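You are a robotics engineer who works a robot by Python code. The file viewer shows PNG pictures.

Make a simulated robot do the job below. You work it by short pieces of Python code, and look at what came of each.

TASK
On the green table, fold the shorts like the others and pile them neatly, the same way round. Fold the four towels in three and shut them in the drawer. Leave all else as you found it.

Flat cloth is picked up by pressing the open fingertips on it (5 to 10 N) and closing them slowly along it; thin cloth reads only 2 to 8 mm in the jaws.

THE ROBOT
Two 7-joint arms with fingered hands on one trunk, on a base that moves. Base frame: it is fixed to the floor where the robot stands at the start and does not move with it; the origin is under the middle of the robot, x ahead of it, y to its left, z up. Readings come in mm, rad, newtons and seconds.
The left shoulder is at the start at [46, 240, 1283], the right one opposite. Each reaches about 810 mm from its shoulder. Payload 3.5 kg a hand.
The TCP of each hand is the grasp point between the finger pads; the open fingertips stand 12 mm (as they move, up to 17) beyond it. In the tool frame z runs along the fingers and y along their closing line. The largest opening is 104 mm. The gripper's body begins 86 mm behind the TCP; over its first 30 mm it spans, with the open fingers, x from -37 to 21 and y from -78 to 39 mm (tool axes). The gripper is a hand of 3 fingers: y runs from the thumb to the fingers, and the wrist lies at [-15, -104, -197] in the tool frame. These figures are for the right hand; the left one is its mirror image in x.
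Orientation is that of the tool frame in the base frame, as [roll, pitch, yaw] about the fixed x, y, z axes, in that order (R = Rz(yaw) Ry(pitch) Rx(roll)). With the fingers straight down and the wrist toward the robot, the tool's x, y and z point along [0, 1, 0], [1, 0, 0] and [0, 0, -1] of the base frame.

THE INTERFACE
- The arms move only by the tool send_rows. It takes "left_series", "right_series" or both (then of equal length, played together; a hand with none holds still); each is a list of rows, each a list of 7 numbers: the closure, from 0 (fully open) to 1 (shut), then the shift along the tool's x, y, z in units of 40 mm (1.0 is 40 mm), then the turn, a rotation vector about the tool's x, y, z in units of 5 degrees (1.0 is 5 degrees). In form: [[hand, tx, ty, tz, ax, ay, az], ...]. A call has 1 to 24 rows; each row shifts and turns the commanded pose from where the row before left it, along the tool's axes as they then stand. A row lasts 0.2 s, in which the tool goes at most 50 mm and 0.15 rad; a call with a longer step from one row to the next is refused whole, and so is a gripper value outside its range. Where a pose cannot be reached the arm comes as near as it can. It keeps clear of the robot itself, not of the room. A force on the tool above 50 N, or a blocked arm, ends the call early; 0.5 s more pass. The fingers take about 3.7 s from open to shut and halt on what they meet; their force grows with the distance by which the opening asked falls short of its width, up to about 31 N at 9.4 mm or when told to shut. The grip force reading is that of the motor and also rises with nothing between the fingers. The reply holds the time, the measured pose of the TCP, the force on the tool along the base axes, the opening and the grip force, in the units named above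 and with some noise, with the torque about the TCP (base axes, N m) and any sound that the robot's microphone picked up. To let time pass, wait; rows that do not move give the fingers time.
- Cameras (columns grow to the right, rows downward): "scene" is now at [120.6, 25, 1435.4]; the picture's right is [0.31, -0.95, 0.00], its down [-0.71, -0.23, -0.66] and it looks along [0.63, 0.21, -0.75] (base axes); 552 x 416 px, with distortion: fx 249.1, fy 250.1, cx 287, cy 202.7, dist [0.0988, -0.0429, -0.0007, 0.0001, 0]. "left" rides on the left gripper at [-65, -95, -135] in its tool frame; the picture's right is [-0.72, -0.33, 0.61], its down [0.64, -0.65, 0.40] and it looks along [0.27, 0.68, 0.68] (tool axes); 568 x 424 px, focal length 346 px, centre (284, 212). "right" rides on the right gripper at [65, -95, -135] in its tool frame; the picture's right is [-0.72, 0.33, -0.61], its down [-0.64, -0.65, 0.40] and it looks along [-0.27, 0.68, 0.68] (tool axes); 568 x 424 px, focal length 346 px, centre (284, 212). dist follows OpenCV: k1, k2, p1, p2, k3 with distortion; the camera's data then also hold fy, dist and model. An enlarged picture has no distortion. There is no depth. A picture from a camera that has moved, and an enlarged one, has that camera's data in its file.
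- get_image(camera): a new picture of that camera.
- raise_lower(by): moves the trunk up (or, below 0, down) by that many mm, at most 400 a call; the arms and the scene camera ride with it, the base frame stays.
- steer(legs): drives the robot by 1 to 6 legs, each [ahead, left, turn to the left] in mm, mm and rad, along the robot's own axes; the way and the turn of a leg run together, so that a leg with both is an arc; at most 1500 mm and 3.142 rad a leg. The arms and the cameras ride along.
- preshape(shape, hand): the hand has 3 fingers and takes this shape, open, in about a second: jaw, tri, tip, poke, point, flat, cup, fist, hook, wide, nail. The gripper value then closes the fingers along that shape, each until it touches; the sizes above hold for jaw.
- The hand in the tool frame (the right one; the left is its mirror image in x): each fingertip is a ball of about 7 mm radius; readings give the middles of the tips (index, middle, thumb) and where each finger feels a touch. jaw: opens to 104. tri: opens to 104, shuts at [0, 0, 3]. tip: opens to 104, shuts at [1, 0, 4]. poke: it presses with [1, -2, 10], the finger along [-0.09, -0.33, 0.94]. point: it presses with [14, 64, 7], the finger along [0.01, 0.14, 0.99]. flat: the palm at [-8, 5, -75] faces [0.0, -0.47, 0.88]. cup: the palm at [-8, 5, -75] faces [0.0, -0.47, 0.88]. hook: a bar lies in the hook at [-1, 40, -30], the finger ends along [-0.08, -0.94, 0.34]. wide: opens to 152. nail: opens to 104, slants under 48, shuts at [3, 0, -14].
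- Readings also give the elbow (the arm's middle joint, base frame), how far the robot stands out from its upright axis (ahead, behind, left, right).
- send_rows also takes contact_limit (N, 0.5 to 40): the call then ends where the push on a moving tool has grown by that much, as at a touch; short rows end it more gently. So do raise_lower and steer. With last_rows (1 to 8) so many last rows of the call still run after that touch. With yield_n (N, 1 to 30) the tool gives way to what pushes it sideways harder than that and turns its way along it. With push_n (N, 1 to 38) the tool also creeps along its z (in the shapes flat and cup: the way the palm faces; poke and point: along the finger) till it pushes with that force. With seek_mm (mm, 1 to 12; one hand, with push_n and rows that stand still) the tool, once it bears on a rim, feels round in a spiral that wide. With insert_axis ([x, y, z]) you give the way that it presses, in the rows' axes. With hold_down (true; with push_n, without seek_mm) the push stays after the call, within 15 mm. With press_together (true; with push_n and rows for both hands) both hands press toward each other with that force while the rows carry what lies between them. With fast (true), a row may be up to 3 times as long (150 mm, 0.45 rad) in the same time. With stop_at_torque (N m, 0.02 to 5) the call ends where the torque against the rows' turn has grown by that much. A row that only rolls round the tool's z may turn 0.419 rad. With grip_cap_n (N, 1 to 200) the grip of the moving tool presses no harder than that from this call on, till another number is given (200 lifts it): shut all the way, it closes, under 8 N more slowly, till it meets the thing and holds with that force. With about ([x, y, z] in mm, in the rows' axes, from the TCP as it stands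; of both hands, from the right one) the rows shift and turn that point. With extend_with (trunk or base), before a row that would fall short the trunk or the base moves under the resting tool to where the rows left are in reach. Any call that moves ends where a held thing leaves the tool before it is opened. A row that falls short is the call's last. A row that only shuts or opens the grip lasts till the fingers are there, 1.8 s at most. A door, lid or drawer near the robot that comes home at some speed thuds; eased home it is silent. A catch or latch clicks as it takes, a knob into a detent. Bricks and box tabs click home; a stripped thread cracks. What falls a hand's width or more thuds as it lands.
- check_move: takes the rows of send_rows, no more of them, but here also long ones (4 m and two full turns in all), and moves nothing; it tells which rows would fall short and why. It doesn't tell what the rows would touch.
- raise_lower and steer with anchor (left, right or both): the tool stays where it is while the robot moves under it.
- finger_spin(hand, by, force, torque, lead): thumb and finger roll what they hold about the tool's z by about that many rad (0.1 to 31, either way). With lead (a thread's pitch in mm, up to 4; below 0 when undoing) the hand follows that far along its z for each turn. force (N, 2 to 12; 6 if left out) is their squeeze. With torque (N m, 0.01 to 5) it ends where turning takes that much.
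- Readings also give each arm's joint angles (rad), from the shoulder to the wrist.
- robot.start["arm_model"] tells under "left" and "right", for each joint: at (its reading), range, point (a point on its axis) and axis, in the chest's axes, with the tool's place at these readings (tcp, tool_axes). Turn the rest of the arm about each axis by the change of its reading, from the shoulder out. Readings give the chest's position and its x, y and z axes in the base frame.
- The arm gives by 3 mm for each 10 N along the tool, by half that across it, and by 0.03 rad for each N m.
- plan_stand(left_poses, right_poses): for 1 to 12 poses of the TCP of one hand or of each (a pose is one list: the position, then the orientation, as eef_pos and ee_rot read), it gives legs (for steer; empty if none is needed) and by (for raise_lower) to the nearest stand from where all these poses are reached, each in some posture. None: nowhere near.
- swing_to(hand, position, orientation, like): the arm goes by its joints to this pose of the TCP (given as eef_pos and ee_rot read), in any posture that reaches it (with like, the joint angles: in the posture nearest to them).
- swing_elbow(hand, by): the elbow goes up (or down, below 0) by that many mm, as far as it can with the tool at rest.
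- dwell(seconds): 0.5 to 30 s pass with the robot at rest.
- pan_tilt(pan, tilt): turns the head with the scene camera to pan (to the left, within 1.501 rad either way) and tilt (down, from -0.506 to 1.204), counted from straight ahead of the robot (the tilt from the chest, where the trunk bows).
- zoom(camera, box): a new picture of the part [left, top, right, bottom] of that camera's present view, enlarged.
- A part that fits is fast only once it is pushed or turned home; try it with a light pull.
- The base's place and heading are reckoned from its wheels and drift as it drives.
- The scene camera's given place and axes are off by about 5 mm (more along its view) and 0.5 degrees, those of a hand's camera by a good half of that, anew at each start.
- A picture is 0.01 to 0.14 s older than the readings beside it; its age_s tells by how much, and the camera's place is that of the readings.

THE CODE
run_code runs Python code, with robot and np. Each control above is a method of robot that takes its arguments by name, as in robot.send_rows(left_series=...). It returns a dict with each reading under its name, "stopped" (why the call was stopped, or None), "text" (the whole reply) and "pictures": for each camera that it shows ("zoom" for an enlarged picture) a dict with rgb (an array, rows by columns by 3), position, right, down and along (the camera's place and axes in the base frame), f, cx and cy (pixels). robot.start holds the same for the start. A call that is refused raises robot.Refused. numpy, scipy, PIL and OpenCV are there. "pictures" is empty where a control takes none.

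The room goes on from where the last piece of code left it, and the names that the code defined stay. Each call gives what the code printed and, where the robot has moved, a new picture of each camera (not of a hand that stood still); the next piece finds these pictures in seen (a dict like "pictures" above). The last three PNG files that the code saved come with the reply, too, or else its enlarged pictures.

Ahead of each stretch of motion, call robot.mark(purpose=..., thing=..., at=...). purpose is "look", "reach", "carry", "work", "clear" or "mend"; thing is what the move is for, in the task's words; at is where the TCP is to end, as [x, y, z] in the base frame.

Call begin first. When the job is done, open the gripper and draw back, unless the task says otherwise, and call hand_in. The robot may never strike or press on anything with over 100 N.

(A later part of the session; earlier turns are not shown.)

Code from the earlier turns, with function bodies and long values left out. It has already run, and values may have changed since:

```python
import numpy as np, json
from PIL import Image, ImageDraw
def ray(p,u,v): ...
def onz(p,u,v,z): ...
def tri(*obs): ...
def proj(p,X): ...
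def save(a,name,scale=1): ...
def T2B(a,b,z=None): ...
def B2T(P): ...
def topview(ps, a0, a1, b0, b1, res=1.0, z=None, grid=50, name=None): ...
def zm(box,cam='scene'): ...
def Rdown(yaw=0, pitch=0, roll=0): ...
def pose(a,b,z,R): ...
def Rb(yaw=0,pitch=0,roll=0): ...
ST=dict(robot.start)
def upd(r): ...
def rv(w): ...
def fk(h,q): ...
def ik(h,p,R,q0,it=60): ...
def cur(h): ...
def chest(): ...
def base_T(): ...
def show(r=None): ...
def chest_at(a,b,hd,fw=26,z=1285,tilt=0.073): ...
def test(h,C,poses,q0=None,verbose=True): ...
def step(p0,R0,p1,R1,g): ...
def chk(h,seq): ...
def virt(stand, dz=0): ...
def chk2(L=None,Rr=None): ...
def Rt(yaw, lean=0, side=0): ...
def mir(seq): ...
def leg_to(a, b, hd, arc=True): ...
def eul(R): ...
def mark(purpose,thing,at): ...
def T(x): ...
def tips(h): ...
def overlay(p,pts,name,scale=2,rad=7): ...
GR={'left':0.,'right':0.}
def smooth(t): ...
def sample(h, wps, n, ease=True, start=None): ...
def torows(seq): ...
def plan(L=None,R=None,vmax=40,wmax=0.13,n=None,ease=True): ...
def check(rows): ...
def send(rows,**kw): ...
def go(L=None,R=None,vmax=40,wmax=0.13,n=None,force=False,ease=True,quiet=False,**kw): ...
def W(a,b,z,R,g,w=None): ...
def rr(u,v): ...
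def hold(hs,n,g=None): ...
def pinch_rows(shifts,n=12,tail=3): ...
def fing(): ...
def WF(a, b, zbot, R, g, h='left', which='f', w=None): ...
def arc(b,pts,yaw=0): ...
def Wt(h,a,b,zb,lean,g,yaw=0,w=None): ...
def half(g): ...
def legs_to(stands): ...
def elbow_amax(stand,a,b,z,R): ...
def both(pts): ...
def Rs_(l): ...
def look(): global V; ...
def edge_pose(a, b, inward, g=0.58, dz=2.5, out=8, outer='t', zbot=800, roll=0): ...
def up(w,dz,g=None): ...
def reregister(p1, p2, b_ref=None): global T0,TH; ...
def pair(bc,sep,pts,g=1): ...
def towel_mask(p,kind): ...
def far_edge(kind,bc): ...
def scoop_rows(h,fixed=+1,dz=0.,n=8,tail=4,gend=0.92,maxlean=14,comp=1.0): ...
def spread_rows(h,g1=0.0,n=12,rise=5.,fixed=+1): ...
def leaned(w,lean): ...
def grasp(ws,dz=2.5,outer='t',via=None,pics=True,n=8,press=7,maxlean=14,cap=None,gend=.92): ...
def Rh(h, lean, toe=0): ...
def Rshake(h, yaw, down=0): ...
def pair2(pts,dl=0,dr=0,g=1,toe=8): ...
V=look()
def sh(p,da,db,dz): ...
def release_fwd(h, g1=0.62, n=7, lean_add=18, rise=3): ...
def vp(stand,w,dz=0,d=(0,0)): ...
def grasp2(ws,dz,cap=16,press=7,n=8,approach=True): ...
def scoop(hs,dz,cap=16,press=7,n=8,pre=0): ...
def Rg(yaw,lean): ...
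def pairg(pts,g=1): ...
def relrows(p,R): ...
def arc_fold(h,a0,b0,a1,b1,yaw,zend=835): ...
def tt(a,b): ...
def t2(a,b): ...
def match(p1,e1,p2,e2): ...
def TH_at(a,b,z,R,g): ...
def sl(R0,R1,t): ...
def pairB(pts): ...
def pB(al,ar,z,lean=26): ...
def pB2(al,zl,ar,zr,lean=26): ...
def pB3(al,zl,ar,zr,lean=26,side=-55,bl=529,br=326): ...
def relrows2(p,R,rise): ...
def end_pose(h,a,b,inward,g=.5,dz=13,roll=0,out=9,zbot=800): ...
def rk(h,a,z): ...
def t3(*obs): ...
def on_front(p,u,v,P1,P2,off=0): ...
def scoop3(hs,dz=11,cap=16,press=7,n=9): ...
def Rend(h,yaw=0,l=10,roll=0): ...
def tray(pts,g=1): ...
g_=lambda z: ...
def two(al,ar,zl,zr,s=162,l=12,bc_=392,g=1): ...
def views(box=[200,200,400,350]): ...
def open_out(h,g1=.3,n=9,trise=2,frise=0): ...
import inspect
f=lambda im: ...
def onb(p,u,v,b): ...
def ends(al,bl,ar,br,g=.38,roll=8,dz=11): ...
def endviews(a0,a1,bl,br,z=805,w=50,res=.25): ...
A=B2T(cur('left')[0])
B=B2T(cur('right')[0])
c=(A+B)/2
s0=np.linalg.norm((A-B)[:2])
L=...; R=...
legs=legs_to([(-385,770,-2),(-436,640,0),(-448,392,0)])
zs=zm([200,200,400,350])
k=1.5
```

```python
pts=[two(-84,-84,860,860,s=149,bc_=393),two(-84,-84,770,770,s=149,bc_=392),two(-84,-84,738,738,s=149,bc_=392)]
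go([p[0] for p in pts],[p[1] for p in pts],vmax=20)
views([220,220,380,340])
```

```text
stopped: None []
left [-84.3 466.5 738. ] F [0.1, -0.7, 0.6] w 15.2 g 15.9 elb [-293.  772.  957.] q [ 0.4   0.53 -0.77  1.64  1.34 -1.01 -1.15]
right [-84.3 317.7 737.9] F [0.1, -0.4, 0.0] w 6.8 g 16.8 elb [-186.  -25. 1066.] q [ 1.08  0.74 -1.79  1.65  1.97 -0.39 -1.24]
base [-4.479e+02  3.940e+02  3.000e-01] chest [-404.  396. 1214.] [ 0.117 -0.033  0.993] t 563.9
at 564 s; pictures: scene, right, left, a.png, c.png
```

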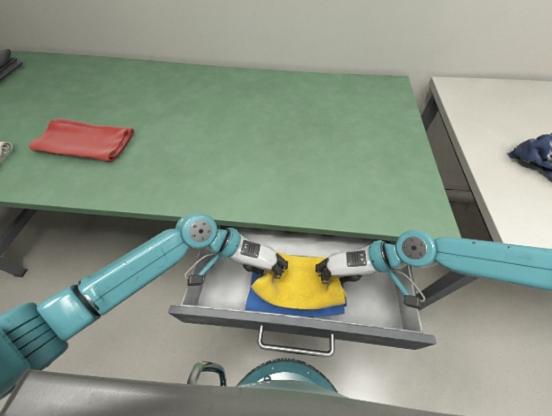

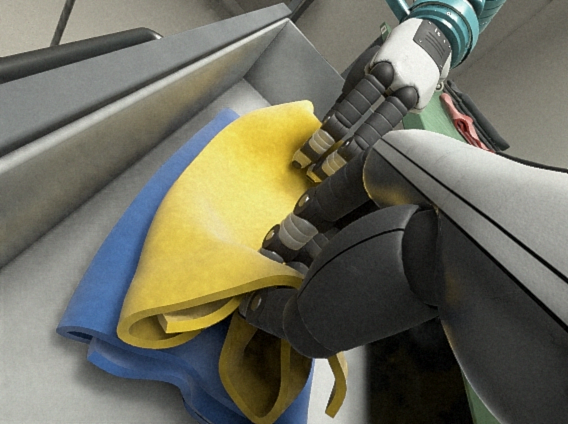

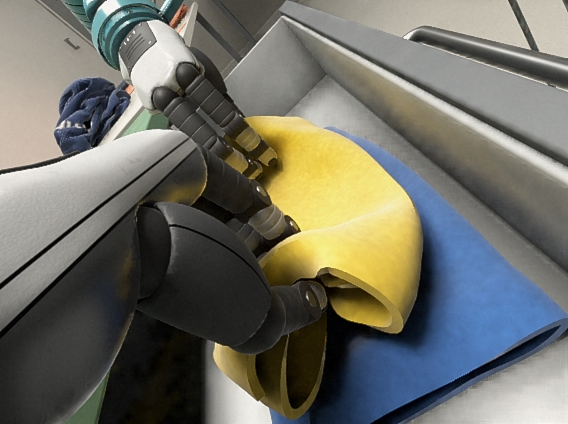

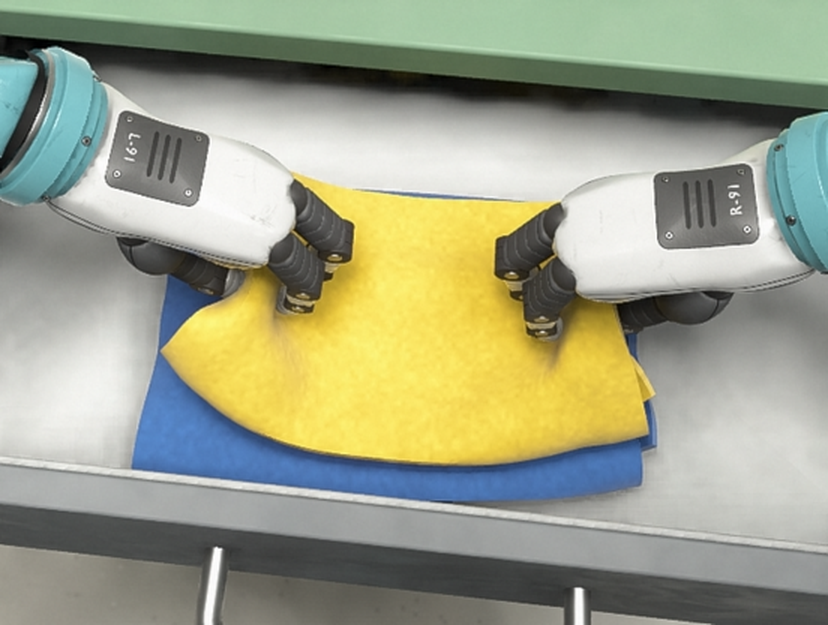

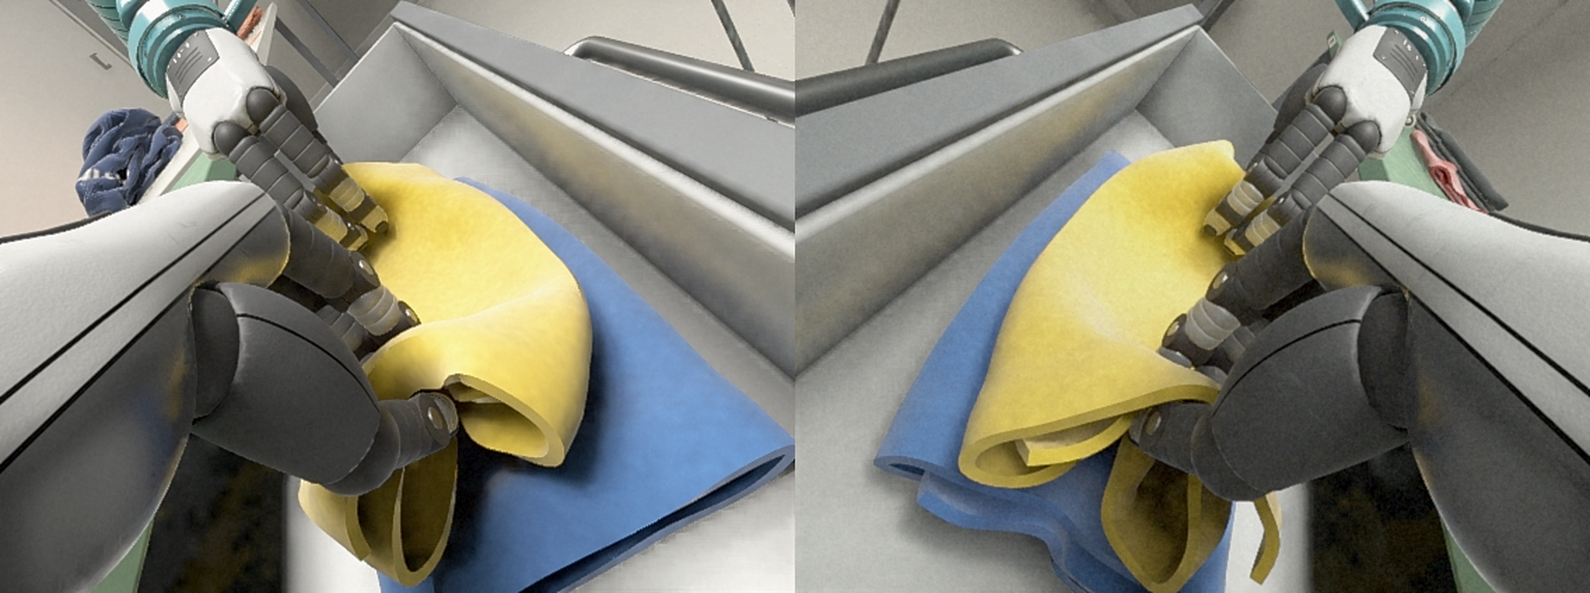

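```python
p=two(-84,-84,713,715,s=149,bc_=392)
go([p[0]],[p[1]],vmax=7)
mark('clear','yellow towel',T2B(-84,280,716))
show(send({h:open_out(h,g1=.25,n=10,trise=4,frise=2) for h in('left','right')}))
views([220,220,380,340])
```

```text
stopped: None []
left [-83.6 466.6 713.3] F [0.2, -0.3, 1.2] w 15.2 g 16.0 elb [-293.  762.  952.] q [ 0.39  0.5  -0.78  1.54  1.35 -0.98 -1.24]
right [-83.8 317.3 714.9] F [0.0, -0.1, 1.2] w 6.8 g 16.0 elb [-191.  -16. 1051.] q [ 1.02  0.7  -1.76  1.57  2.04 -0.4  -1.36]
base [-4.479e+02  3.940e+02  3.000e-01] chest [-404.  396. 1214.] [ 0.117 -0.033  0.993] t 565.4
stopped: None []
left [-83.4 499.3 715.8] F [-0.2, -0.8, -0.1] w 78.7 g 0.1 elb [-286.  778.  963.] q [ 0.43  0.56 -0.82  1.63  1.19 -1.06 -1.04]
right [-84.  279.9 718.3] F [0.2, -0.2, 0.5] w 80.6 g 0.1 elb [-158.  -16. 1102.] q [ 1.29  0.69 -2.09  1.67  1.79 -0.3  -0.95]
base [-4.479e+02  3.940e+02  3.000e-01] chest [-404.  396. 1214.] [ 0.116 -0.033  0.993] t 568.1
at 568 s; pictures: scene, right, left, a.png, c.png
```

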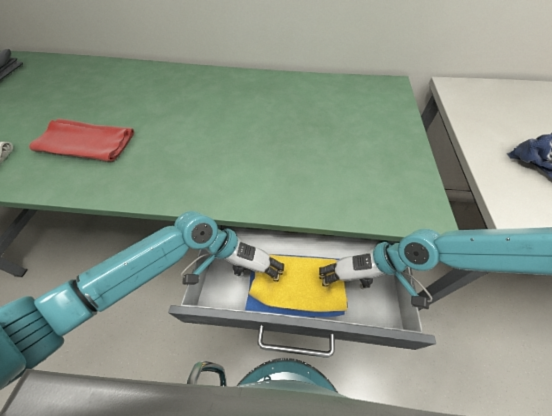

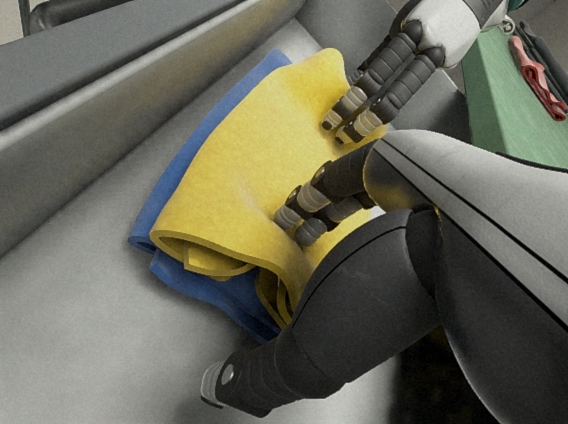

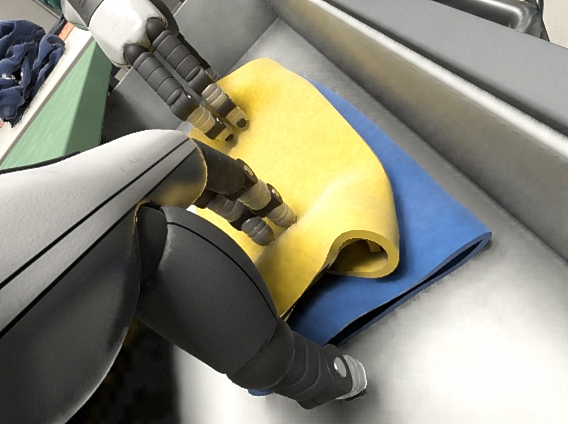

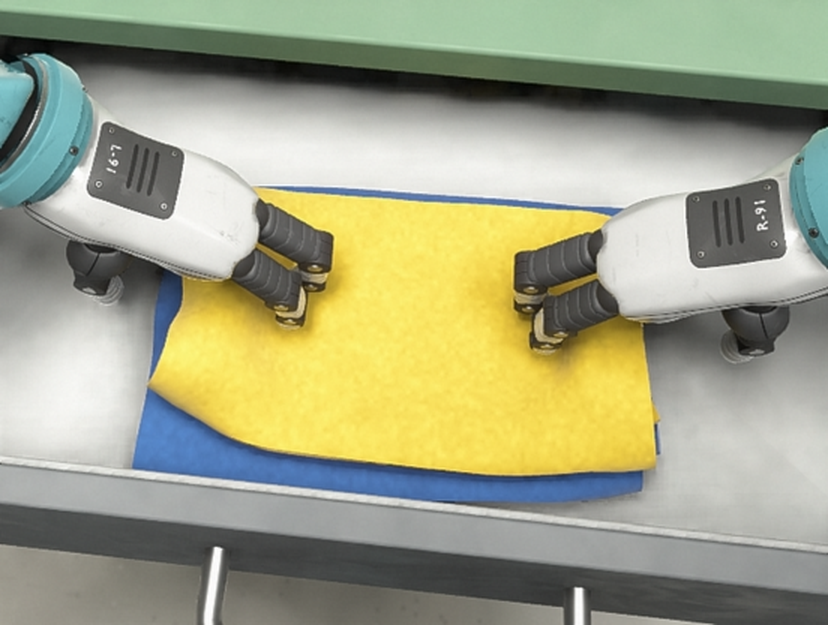

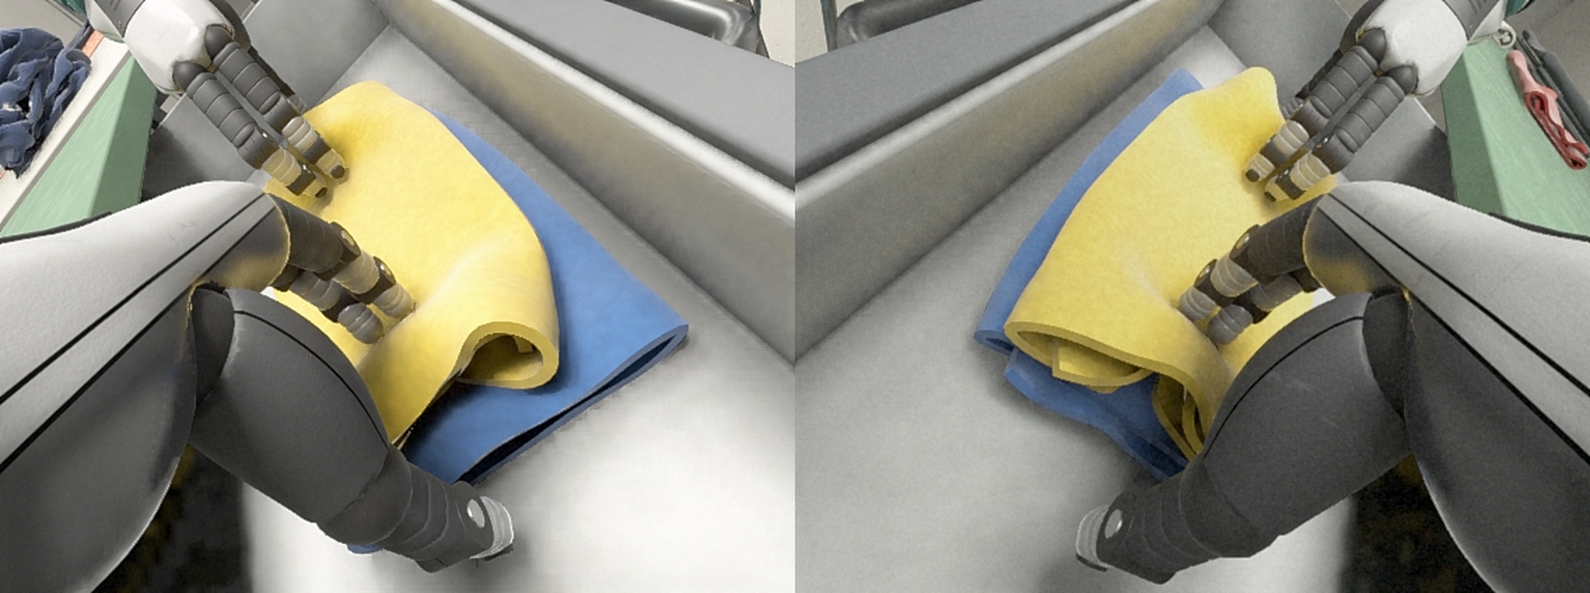

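```python
ws={}
for h in('left','right'):
    p,R=cur(h)
    ws[h]=[(p+[0,0,20],R,.25),(p+[0,0,75],R,.25)]
go(ws['left'],ws['right'],vmax=28)
views([220,220,380,340])
za=zm([60,180,330,400],'right');zb=zm([240,180,510,400],'left')
save(np.hstack([f(zb['rgb']),f(za['rgb'])]),'b.png',1.4)
```

```text
stopped: None []
left [-83.7 499.4 790.9] F [-0.5, -0.3, -0.3] w 79.0 g 0.1 elb [-276.  798.  980.] q [ 0.48  0.63 -0.78  1.87  1.19 -1.18 -0.84]
right [-83.7 280.1 793.7] F [0.0, -0.5, -0.9] w 79.4 g 0.0 elb [-156.  -37. 1154.] q [ 1.51  0.78 -2.14  1.9   1.66 -0.36 -0.68]
base [-4.479e+02  3.940e+02  3.000e-01] chest [-404.  396. 1214.] [ 0.116 -0.033  0.993] t 569.4
at 569 s; pictures: scene, right, left, a.png, c.png, b.png
```

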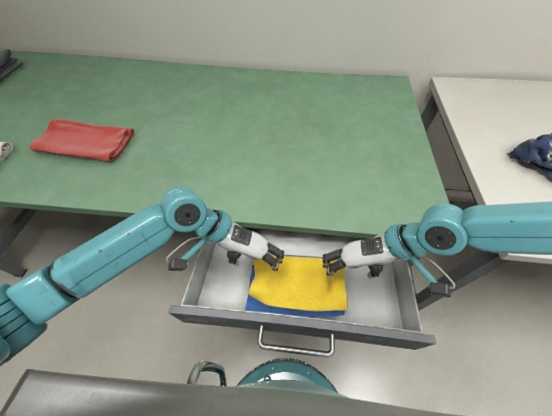

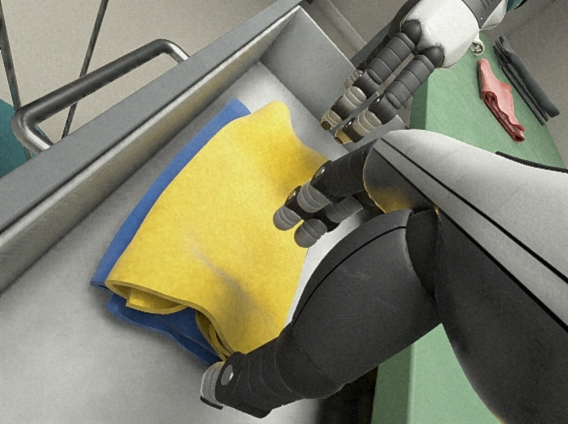

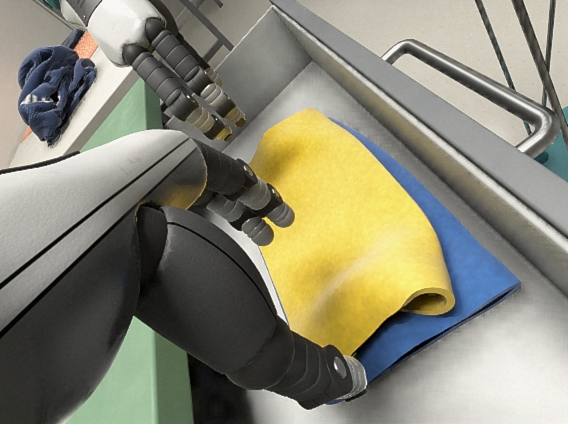

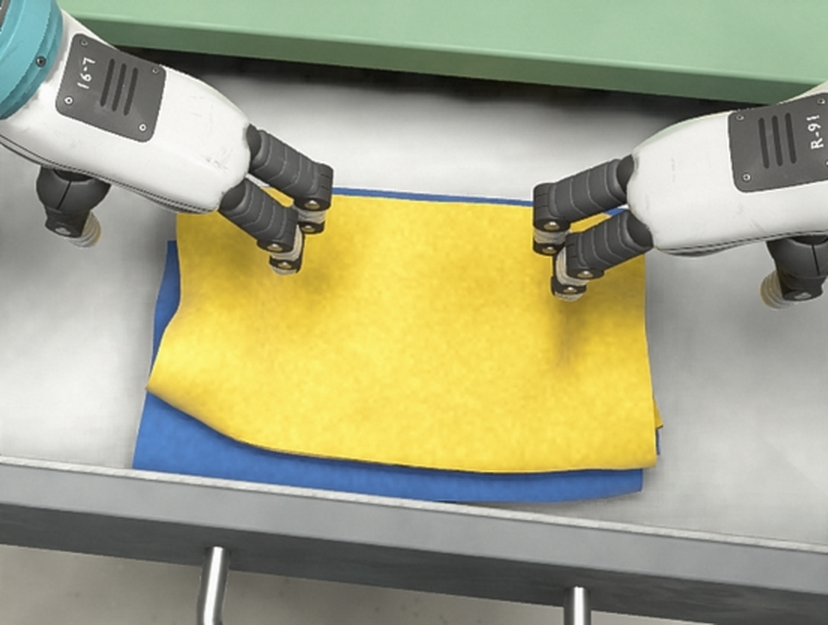

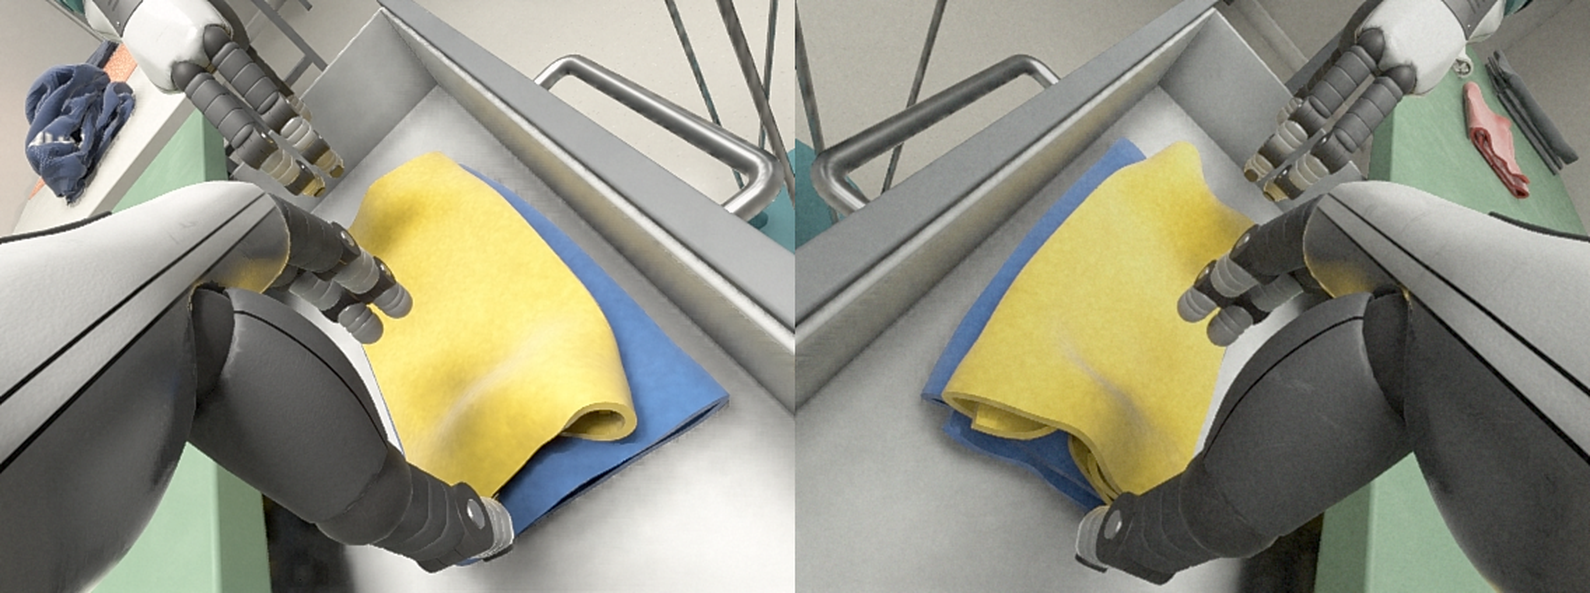

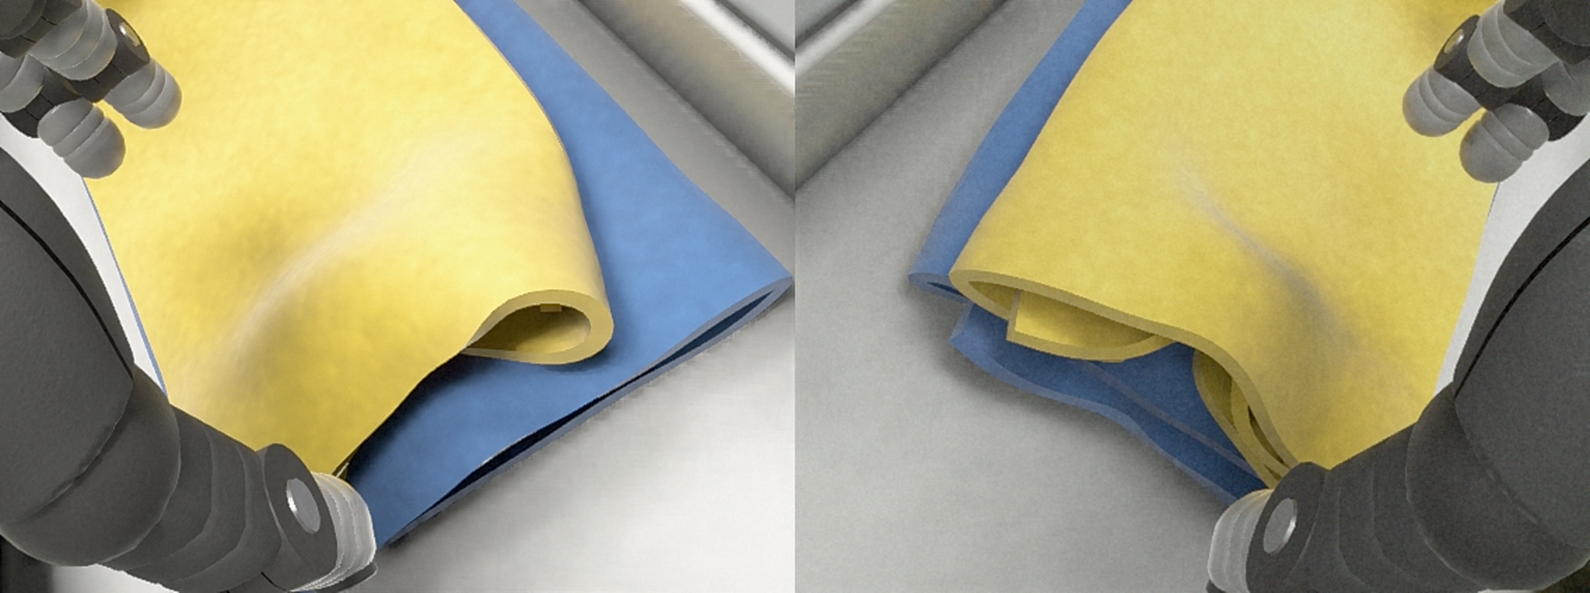

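```python
look();zs=zm([220,220,380,340]);za=zm([60,180,330,400],'right');zb=zm([240,180,510,400],'left')
k=1.4;o=568*k
pts={'L near corner':[(zs,148/1.5,387/1.5),(zb,607/k,315/k)],'R near corner':[(zs,655/1.5,465/1.5),(za,(952-o)/k,275/k)],'R mid corner':[(zs,662/1.5,425/1.5),(za,(1010-o)/k,335/k)],
'R top mid':[(zs,647/1.5,335/1.5),(za,(1200-o)/k,337/k)],'L top mid':[(zs,176/1.5,315/1.5),(zb,440/k,362/k)],'blue L near':[(zs,133/1.5,470/1.5),(zb,788/k,280/k)]}
for n,ob in pts.items():
    X,e=tri(*ob);print(n,B2T(X).round(1),e)
topview([zs],-230,40,220,560,res=.4,z=700,grid=20,name='b.png')
# thumb profile from the scene picture (plane of the thumb)
zl=zm([220,240,262,275]);save(f(zl['rgb']),'a.png',1.5)
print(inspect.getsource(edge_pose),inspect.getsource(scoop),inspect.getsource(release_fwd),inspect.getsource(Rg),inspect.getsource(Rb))
```

```text
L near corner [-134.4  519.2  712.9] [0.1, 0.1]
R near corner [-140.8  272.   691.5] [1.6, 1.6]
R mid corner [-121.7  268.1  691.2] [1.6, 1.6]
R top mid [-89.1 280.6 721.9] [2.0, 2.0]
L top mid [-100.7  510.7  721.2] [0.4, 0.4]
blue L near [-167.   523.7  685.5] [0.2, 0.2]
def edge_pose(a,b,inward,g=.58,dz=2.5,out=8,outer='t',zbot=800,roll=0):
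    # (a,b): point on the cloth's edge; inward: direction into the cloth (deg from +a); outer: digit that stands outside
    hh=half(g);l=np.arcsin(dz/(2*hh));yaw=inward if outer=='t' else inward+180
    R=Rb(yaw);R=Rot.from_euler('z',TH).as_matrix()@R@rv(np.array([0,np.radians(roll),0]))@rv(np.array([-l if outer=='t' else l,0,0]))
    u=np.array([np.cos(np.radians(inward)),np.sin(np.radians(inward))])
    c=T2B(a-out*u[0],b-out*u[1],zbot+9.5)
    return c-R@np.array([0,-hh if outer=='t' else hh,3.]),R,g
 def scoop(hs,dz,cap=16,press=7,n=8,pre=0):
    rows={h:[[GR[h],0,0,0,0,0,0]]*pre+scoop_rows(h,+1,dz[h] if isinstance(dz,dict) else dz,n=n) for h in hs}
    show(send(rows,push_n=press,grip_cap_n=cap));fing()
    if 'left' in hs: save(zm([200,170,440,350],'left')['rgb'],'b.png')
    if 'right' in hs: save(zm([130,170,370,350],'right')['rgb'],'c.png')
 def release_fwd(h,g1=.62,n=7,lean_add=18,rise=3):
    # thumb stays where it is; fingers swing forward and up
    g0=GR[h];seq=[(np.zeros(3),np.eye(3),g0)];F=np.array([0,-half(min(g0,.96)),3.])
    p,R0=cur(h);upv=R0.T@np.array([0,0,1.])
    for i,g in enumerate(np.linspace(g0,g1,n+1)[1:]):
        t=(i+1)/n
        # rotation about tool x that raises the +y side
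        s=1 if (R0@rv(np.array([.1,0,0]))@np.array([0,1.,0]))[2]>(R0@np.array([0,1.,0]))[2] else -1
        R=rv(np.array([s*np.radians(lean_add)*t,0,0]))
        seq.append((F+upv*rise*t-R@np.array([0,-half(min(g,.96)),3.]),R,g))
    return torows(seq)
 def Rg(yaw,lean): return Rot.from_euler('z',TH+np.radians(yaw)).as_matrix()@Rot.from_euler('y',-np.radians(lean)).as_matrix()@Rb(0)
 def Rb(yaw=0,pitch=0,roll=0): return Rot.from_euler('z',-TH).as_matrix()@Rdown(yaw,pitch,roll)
at 569 s; pictures: b.png, a.png
```

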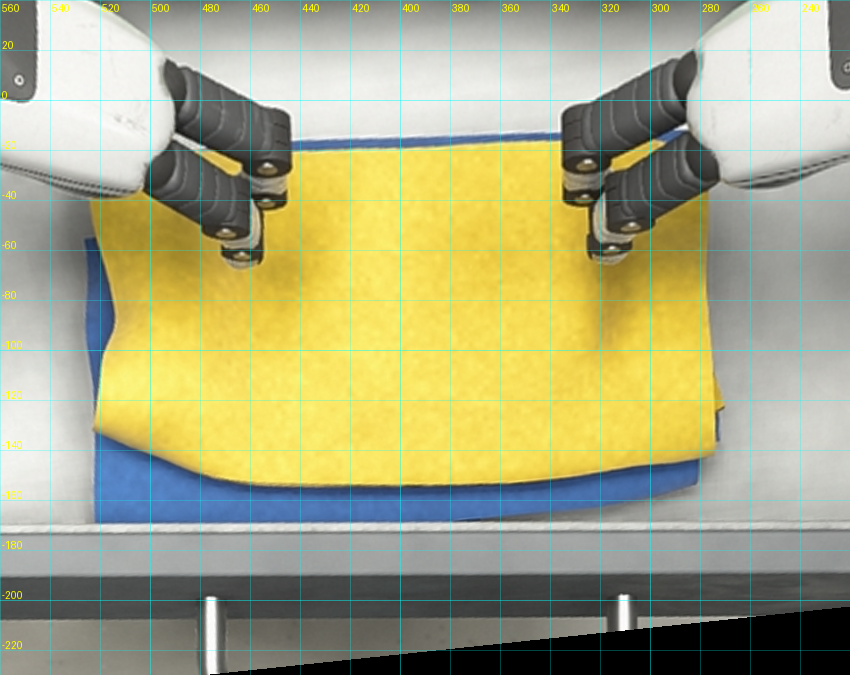

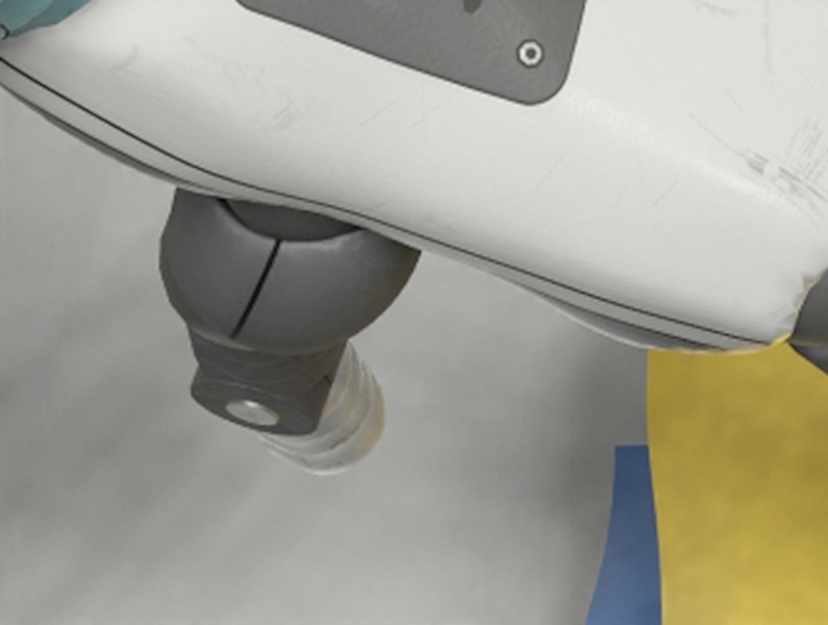

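```python
topview([V['left']],-200,-40,420,560,res=.25,z=704,grid=10,name='t.png');i1=np.array(Image.open('t.png'))
topview([V['right']],-200,-40,230,370,res=.25,z=700,grid=10,name='t.png');i2=np.array(Image.open('t.png'));save(np.hstack([i1,i2]),'b.png')
wy={'left':edge_pose(-142,496,-8,g=.46,dz=13,out=9,zbot=689),'right':edge_pose(-144,292,6,g=.46,dz=13,out=9,zbot=689)}
print([B2T(wy[h][0]).round(1) for h in wy])
here=tuple(base_T())
for st in[here,(-500,394,0),(-540,394,0)]:
    print(st,chk2(*[[vp(st,wy[h],90),vp(st,wy[h],45),vp(st,wy[h],0),vp(st,wy[h],0,(20,0)),vp(st,wy[h],90,(60,0))] for h in('left','right')]))
print({k:v for k,v in ST.items() if 'allow' in k})
```

```text
[array([-116.3,  492.4,  708. ]), array([-118.2,  294.7,  708. ])]
(np.float64(-447.87645707017816), np.float64(393.9724910888794), np.float64(0.3107895393091732)) every row is in reach
(-500, 394, 0) every row is in reach
(-540, 394, 0) every row is in reach
{"left joints allow a turn about the tool's z of": [3.142, -1.92], "right joints allow a turn about the tool's z of": [0.0, -3.142]}
at 569 s; pictures: scene, t.png, b.png
```

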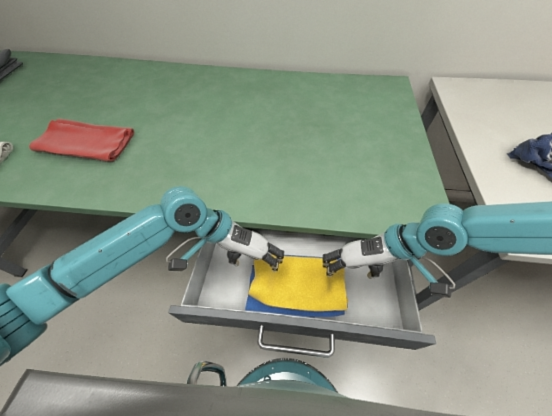

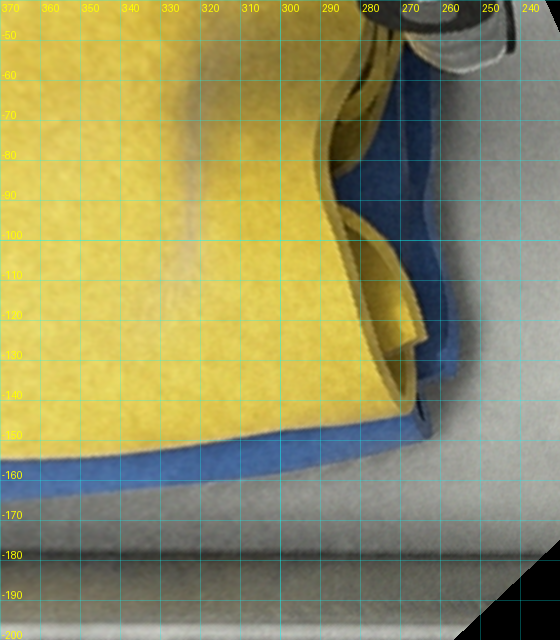

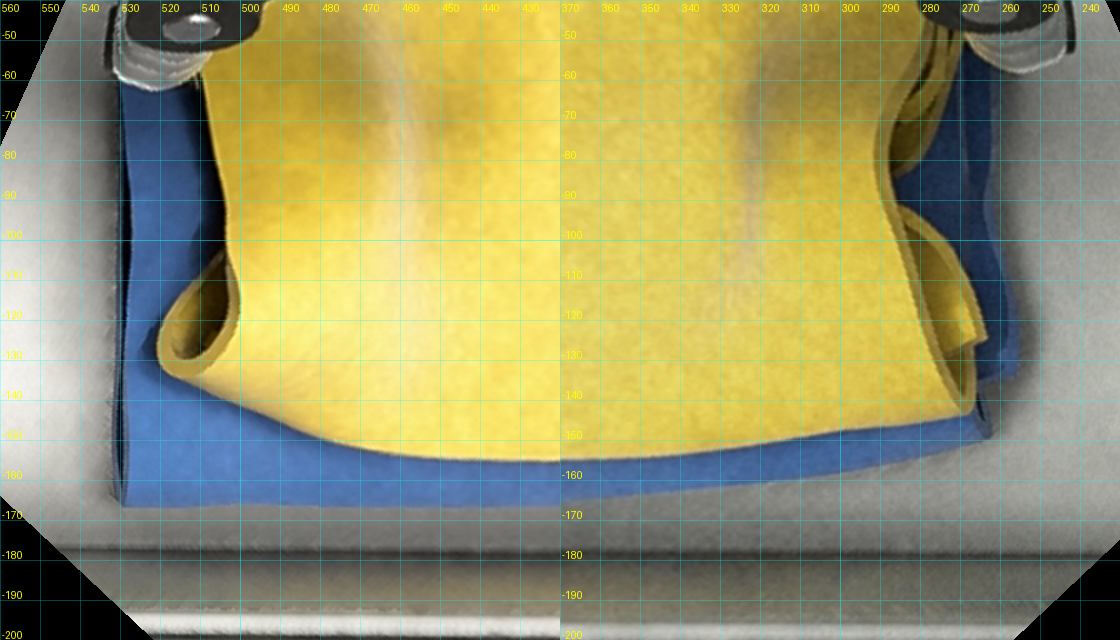

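```python
wy={'left':edge_pose(-150,477,-15,g=.36,dz=13,out=9,zbot=689),'right':edge_pose(-148,307,15,g=.36,dz=13,out=9,zbot=689)}
print([B2T(wy[h][0]).round(1) for h in wy])
mark('mend','yellow towel',wy['right'][0])
go(*[[up(wy[h],88),up(wy[h],50),up(wy[h],22)] for h in('left','right')],vmax=30,wmax=.14)
views([220,220,380,360])
```

```text
[array([-119.8,  468.9,  708. ]), array([-117.8,  315.1,  708. ])]
stopped: None ['left_touch: [-, -, [-3.8, -53.9, -42.8]]']
left [-119.3  468.   730.1] F [0.8, -0.3, 0.1] w 66.1 g 0.1 elb [-472.  683.  924.] q [-0.25  0.21 -0.6   2.04 -0.38 -0.87  0.48]
right [-118.3  315.9  729. ] F [-0.1, 0.2, -0.3] w 68.0 g 0.1 elb [-290.   -2.  969.] q [ 0.47  0.64 -1.48  2.05 -0.39 -1.21  1.39]
base [-4.479e+02  3.940e+02  3.000e-01] chest [-404.  396. 1214.] [ 0.117 -0.033  0.993] t 572.8
at 573 s; pictures: scene, right, left, a.png, c.png
```

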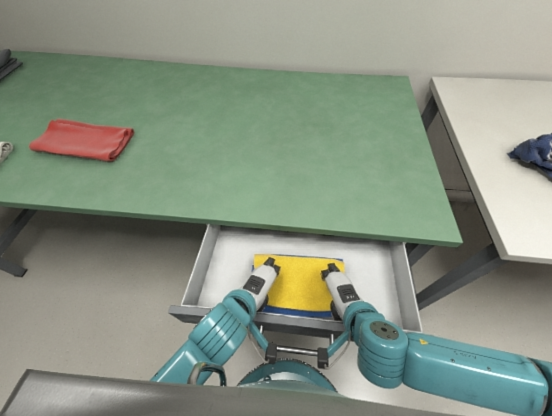

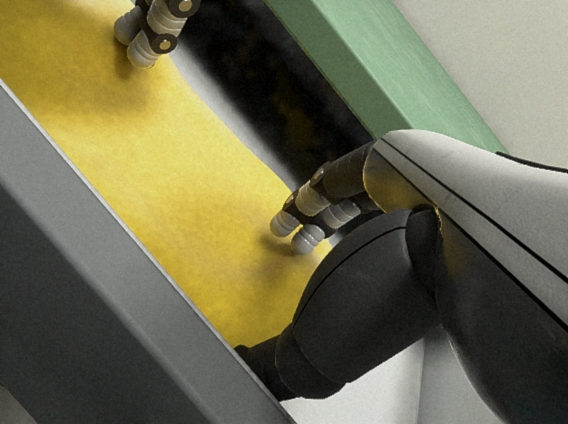

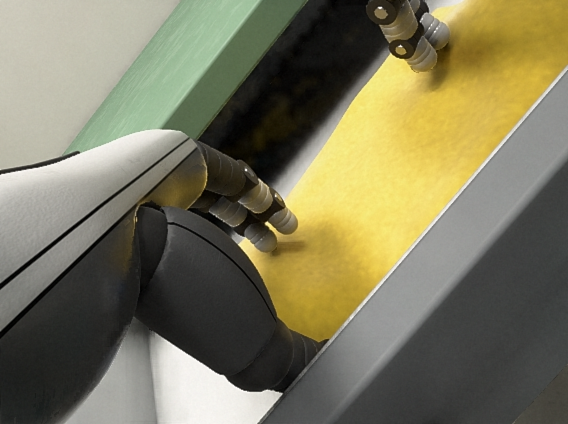

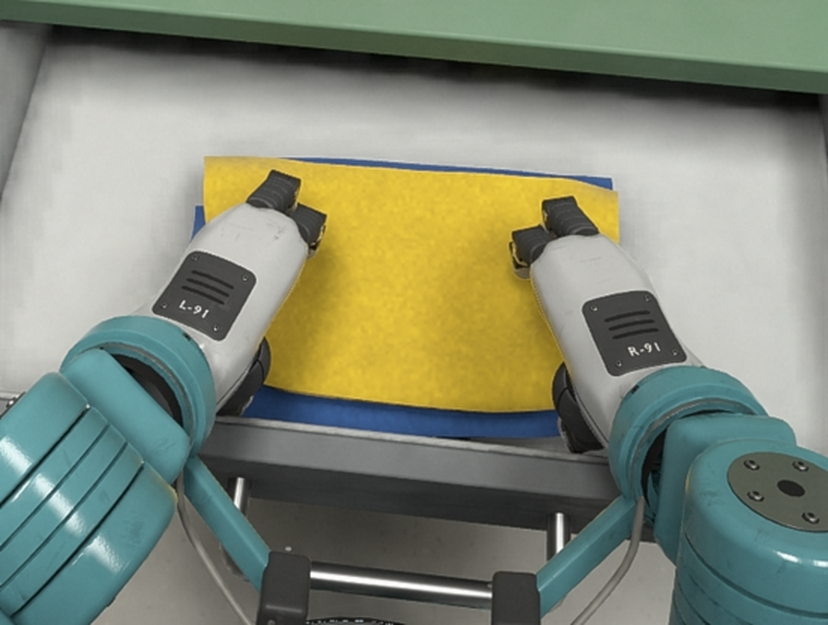

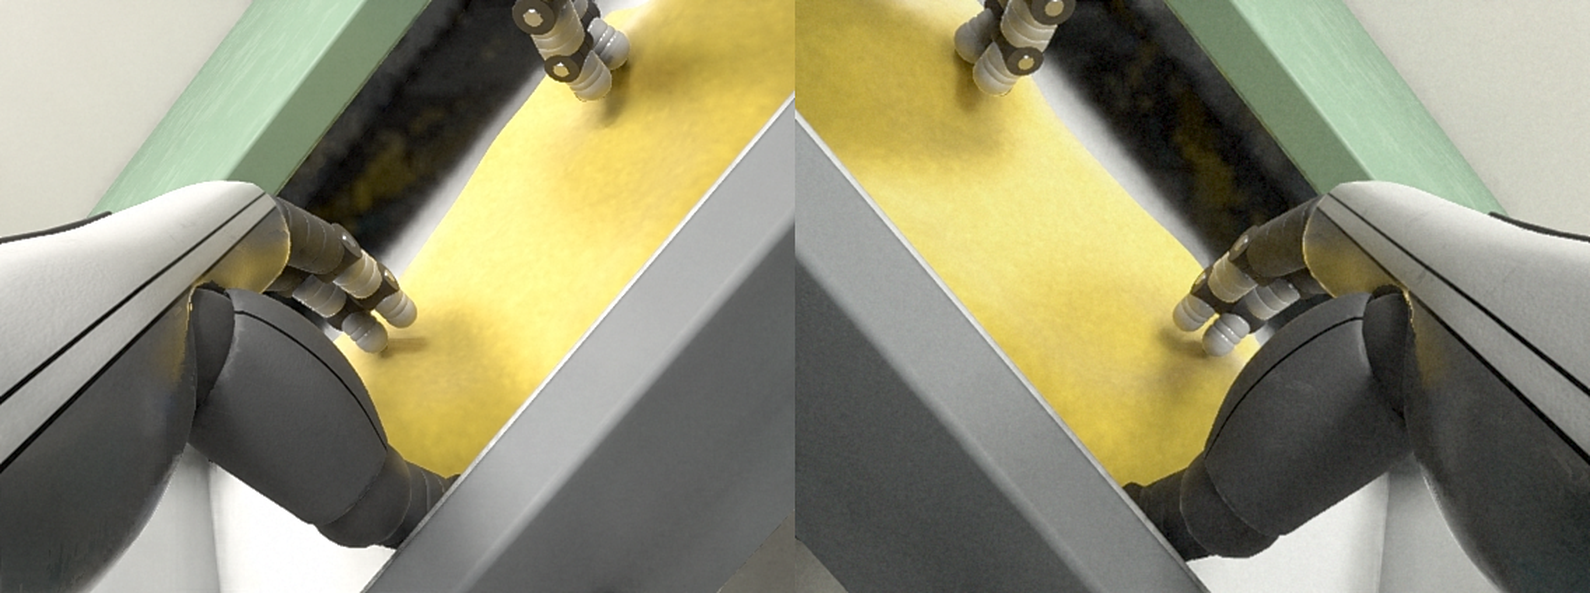

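```python
def thumb_pose(a,b,z,yaw,lean,g):
    R=Rg(yaw,lean);return (T2B(a,b,z)-R@np.array([0,-half(min(g,.93)),3.]),R,g)
def fold_stroke(a,b,z,yaw,steps):
    u=np.array([np.cos(np.radians(yaw)),np.sin(np.radians(yaw))])
    return [thumb_pose(a+s*u[0],b+s*u[1],z,yaw,l,g) for s,l,g in steps]
S={'left':(-154,487,698,-15),'right':(-154,303,698.5,15)}
w0={h:thumb_pose(*S[h],10,.17) for h in S};print([B2T(w0[h][0]).round(1) for h in S])
go(*[[up(w0[h],19),w0[h]] for h in('left','right')],n=7,contact_limit=4)
print([l for l in ST['text'].split('\n') if 'touch' in l])
save(zm([220,240,380,360])['rgb'],'a.png',1.5)
```

```text
[array([-105.8,  474.1,  709.8]), array([-105.8,  315.9,  710.3])]
stopped: None []
left [-105.5  474.2  709.4] F [0.6, -0.4, 0.5] w 85.1 g 0.1 elb [-462.  681.  922.] q [-0.22  0.2  -0.58  1.94 -0.38 -0.79  0.5 ]
right [-105.4  315.6  710.5] F [0.0, 0.3, 0.1] w 87.4 g 0.0 elb [-290.    4.  966.] q [ 0.46  0.62 -1.46  1.95 -0.41 -1.13  1.41]
base [-4.479e+02  3.940e+02  3.000e-01] chest [-404.  396. 1214.] [ 0.117 -0.033  0.993] t 574.7
[]
at 575 s; pictures: scene, right, left, a.png
```

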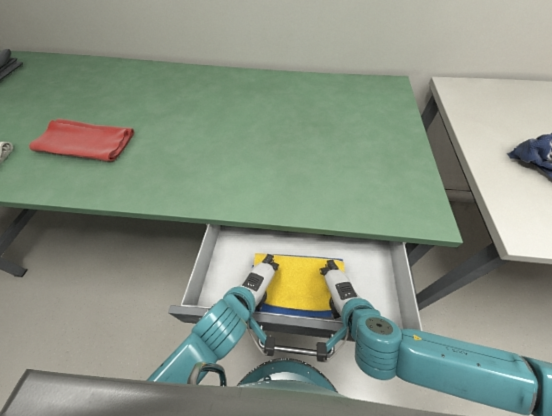

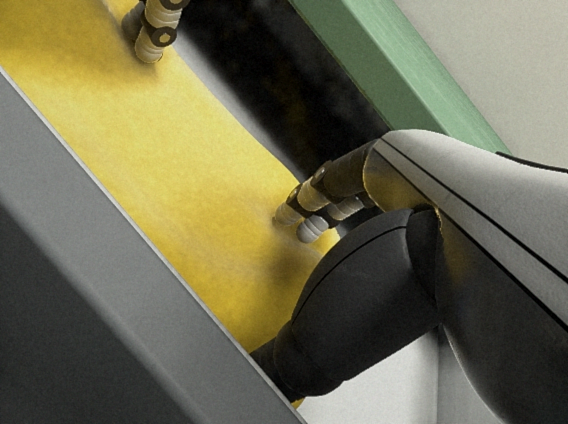

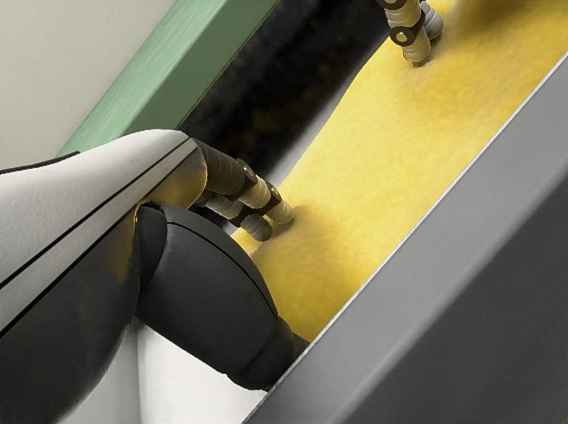

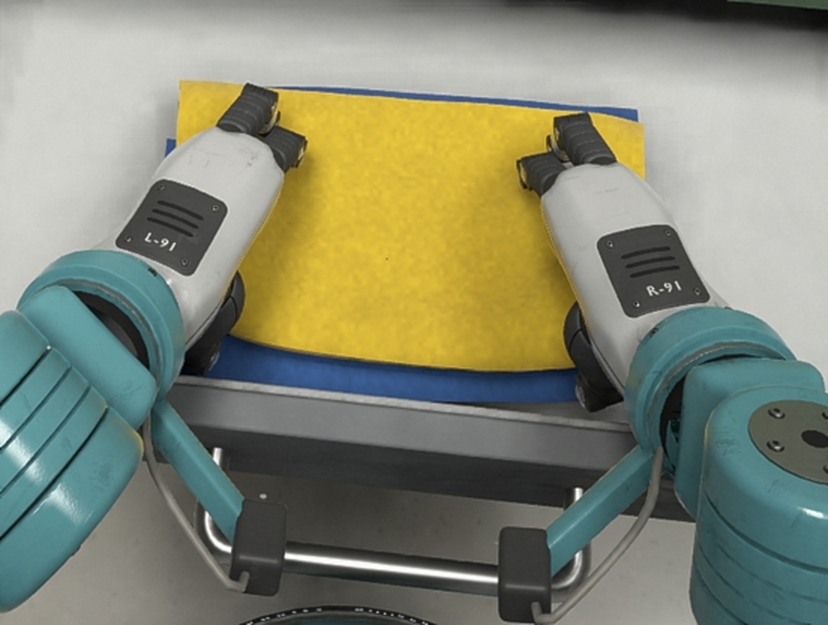

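```python
def stroke_rows(h,a,b,z,yaw,G,Ss,Ls,n=14,tail=4):
    p,R=cur(h);seq=[(p,R,GR[h])]
    for g in np.linspace(G[0],G[-1],n+1)[1:]:
        seq+=fold_stroke(a,b,z,yaw,[(np.interp(g,G,Ss),np.interp(g,G,Ls),g)])
    seq.append((seq[-1][0],seq[-1][1],1.))
    return torows(seq)+[[1,0,0,0,0,0,0]]*tail
rows={h:stroke_rows(h,S[h][0],S[h][1],S[h][2]-1,S[h][3],[.17,.35,.5,.67,.8,.86],[0,12.4,22.3,32.3,40.7,45],[10,15,19,20,20,19]) for h in S}
print(check(rows))
show(send(rows,grip_cap_n=16));fing()
views([220,240,380,360])
```

```text
every row is in reach
stopped: None []
left [-96.8 471.1 706.6] F [0.5, -2.0, 3.0] w 16.7 g 15.7 elb [-479.  677.  926.] q [-0.28  0.19 -0.55  1.86 -0.58 -0.52  0.64]
right [-96.8 319.5 707.5] F [1.4, 2.2, 2.3] w 12.9 g 16.4 elb [-303.    6.  960.] q [ 0.41  0.61 -1.49  1.87 -0.69 -1.06  1.58]
base [-4.479e+02  3.940e+02  3.000e-01] chest [-404.  396. 1214.] [ 0.116 -0.033  0.993] t 579.0
left_fingertips: [[-6.2, 12.0, 3.8], [10.8, 15.1, 3.7], [-1.1, -16.3, 2.2]]
right_fingertips: [[6.5, 10.9, 3.1], [-10.7, 11.5, 3.7], [-0.5, -13.0, 2.0]]
at 579 s; pictures: scene, right, left, a.png, c.png
```

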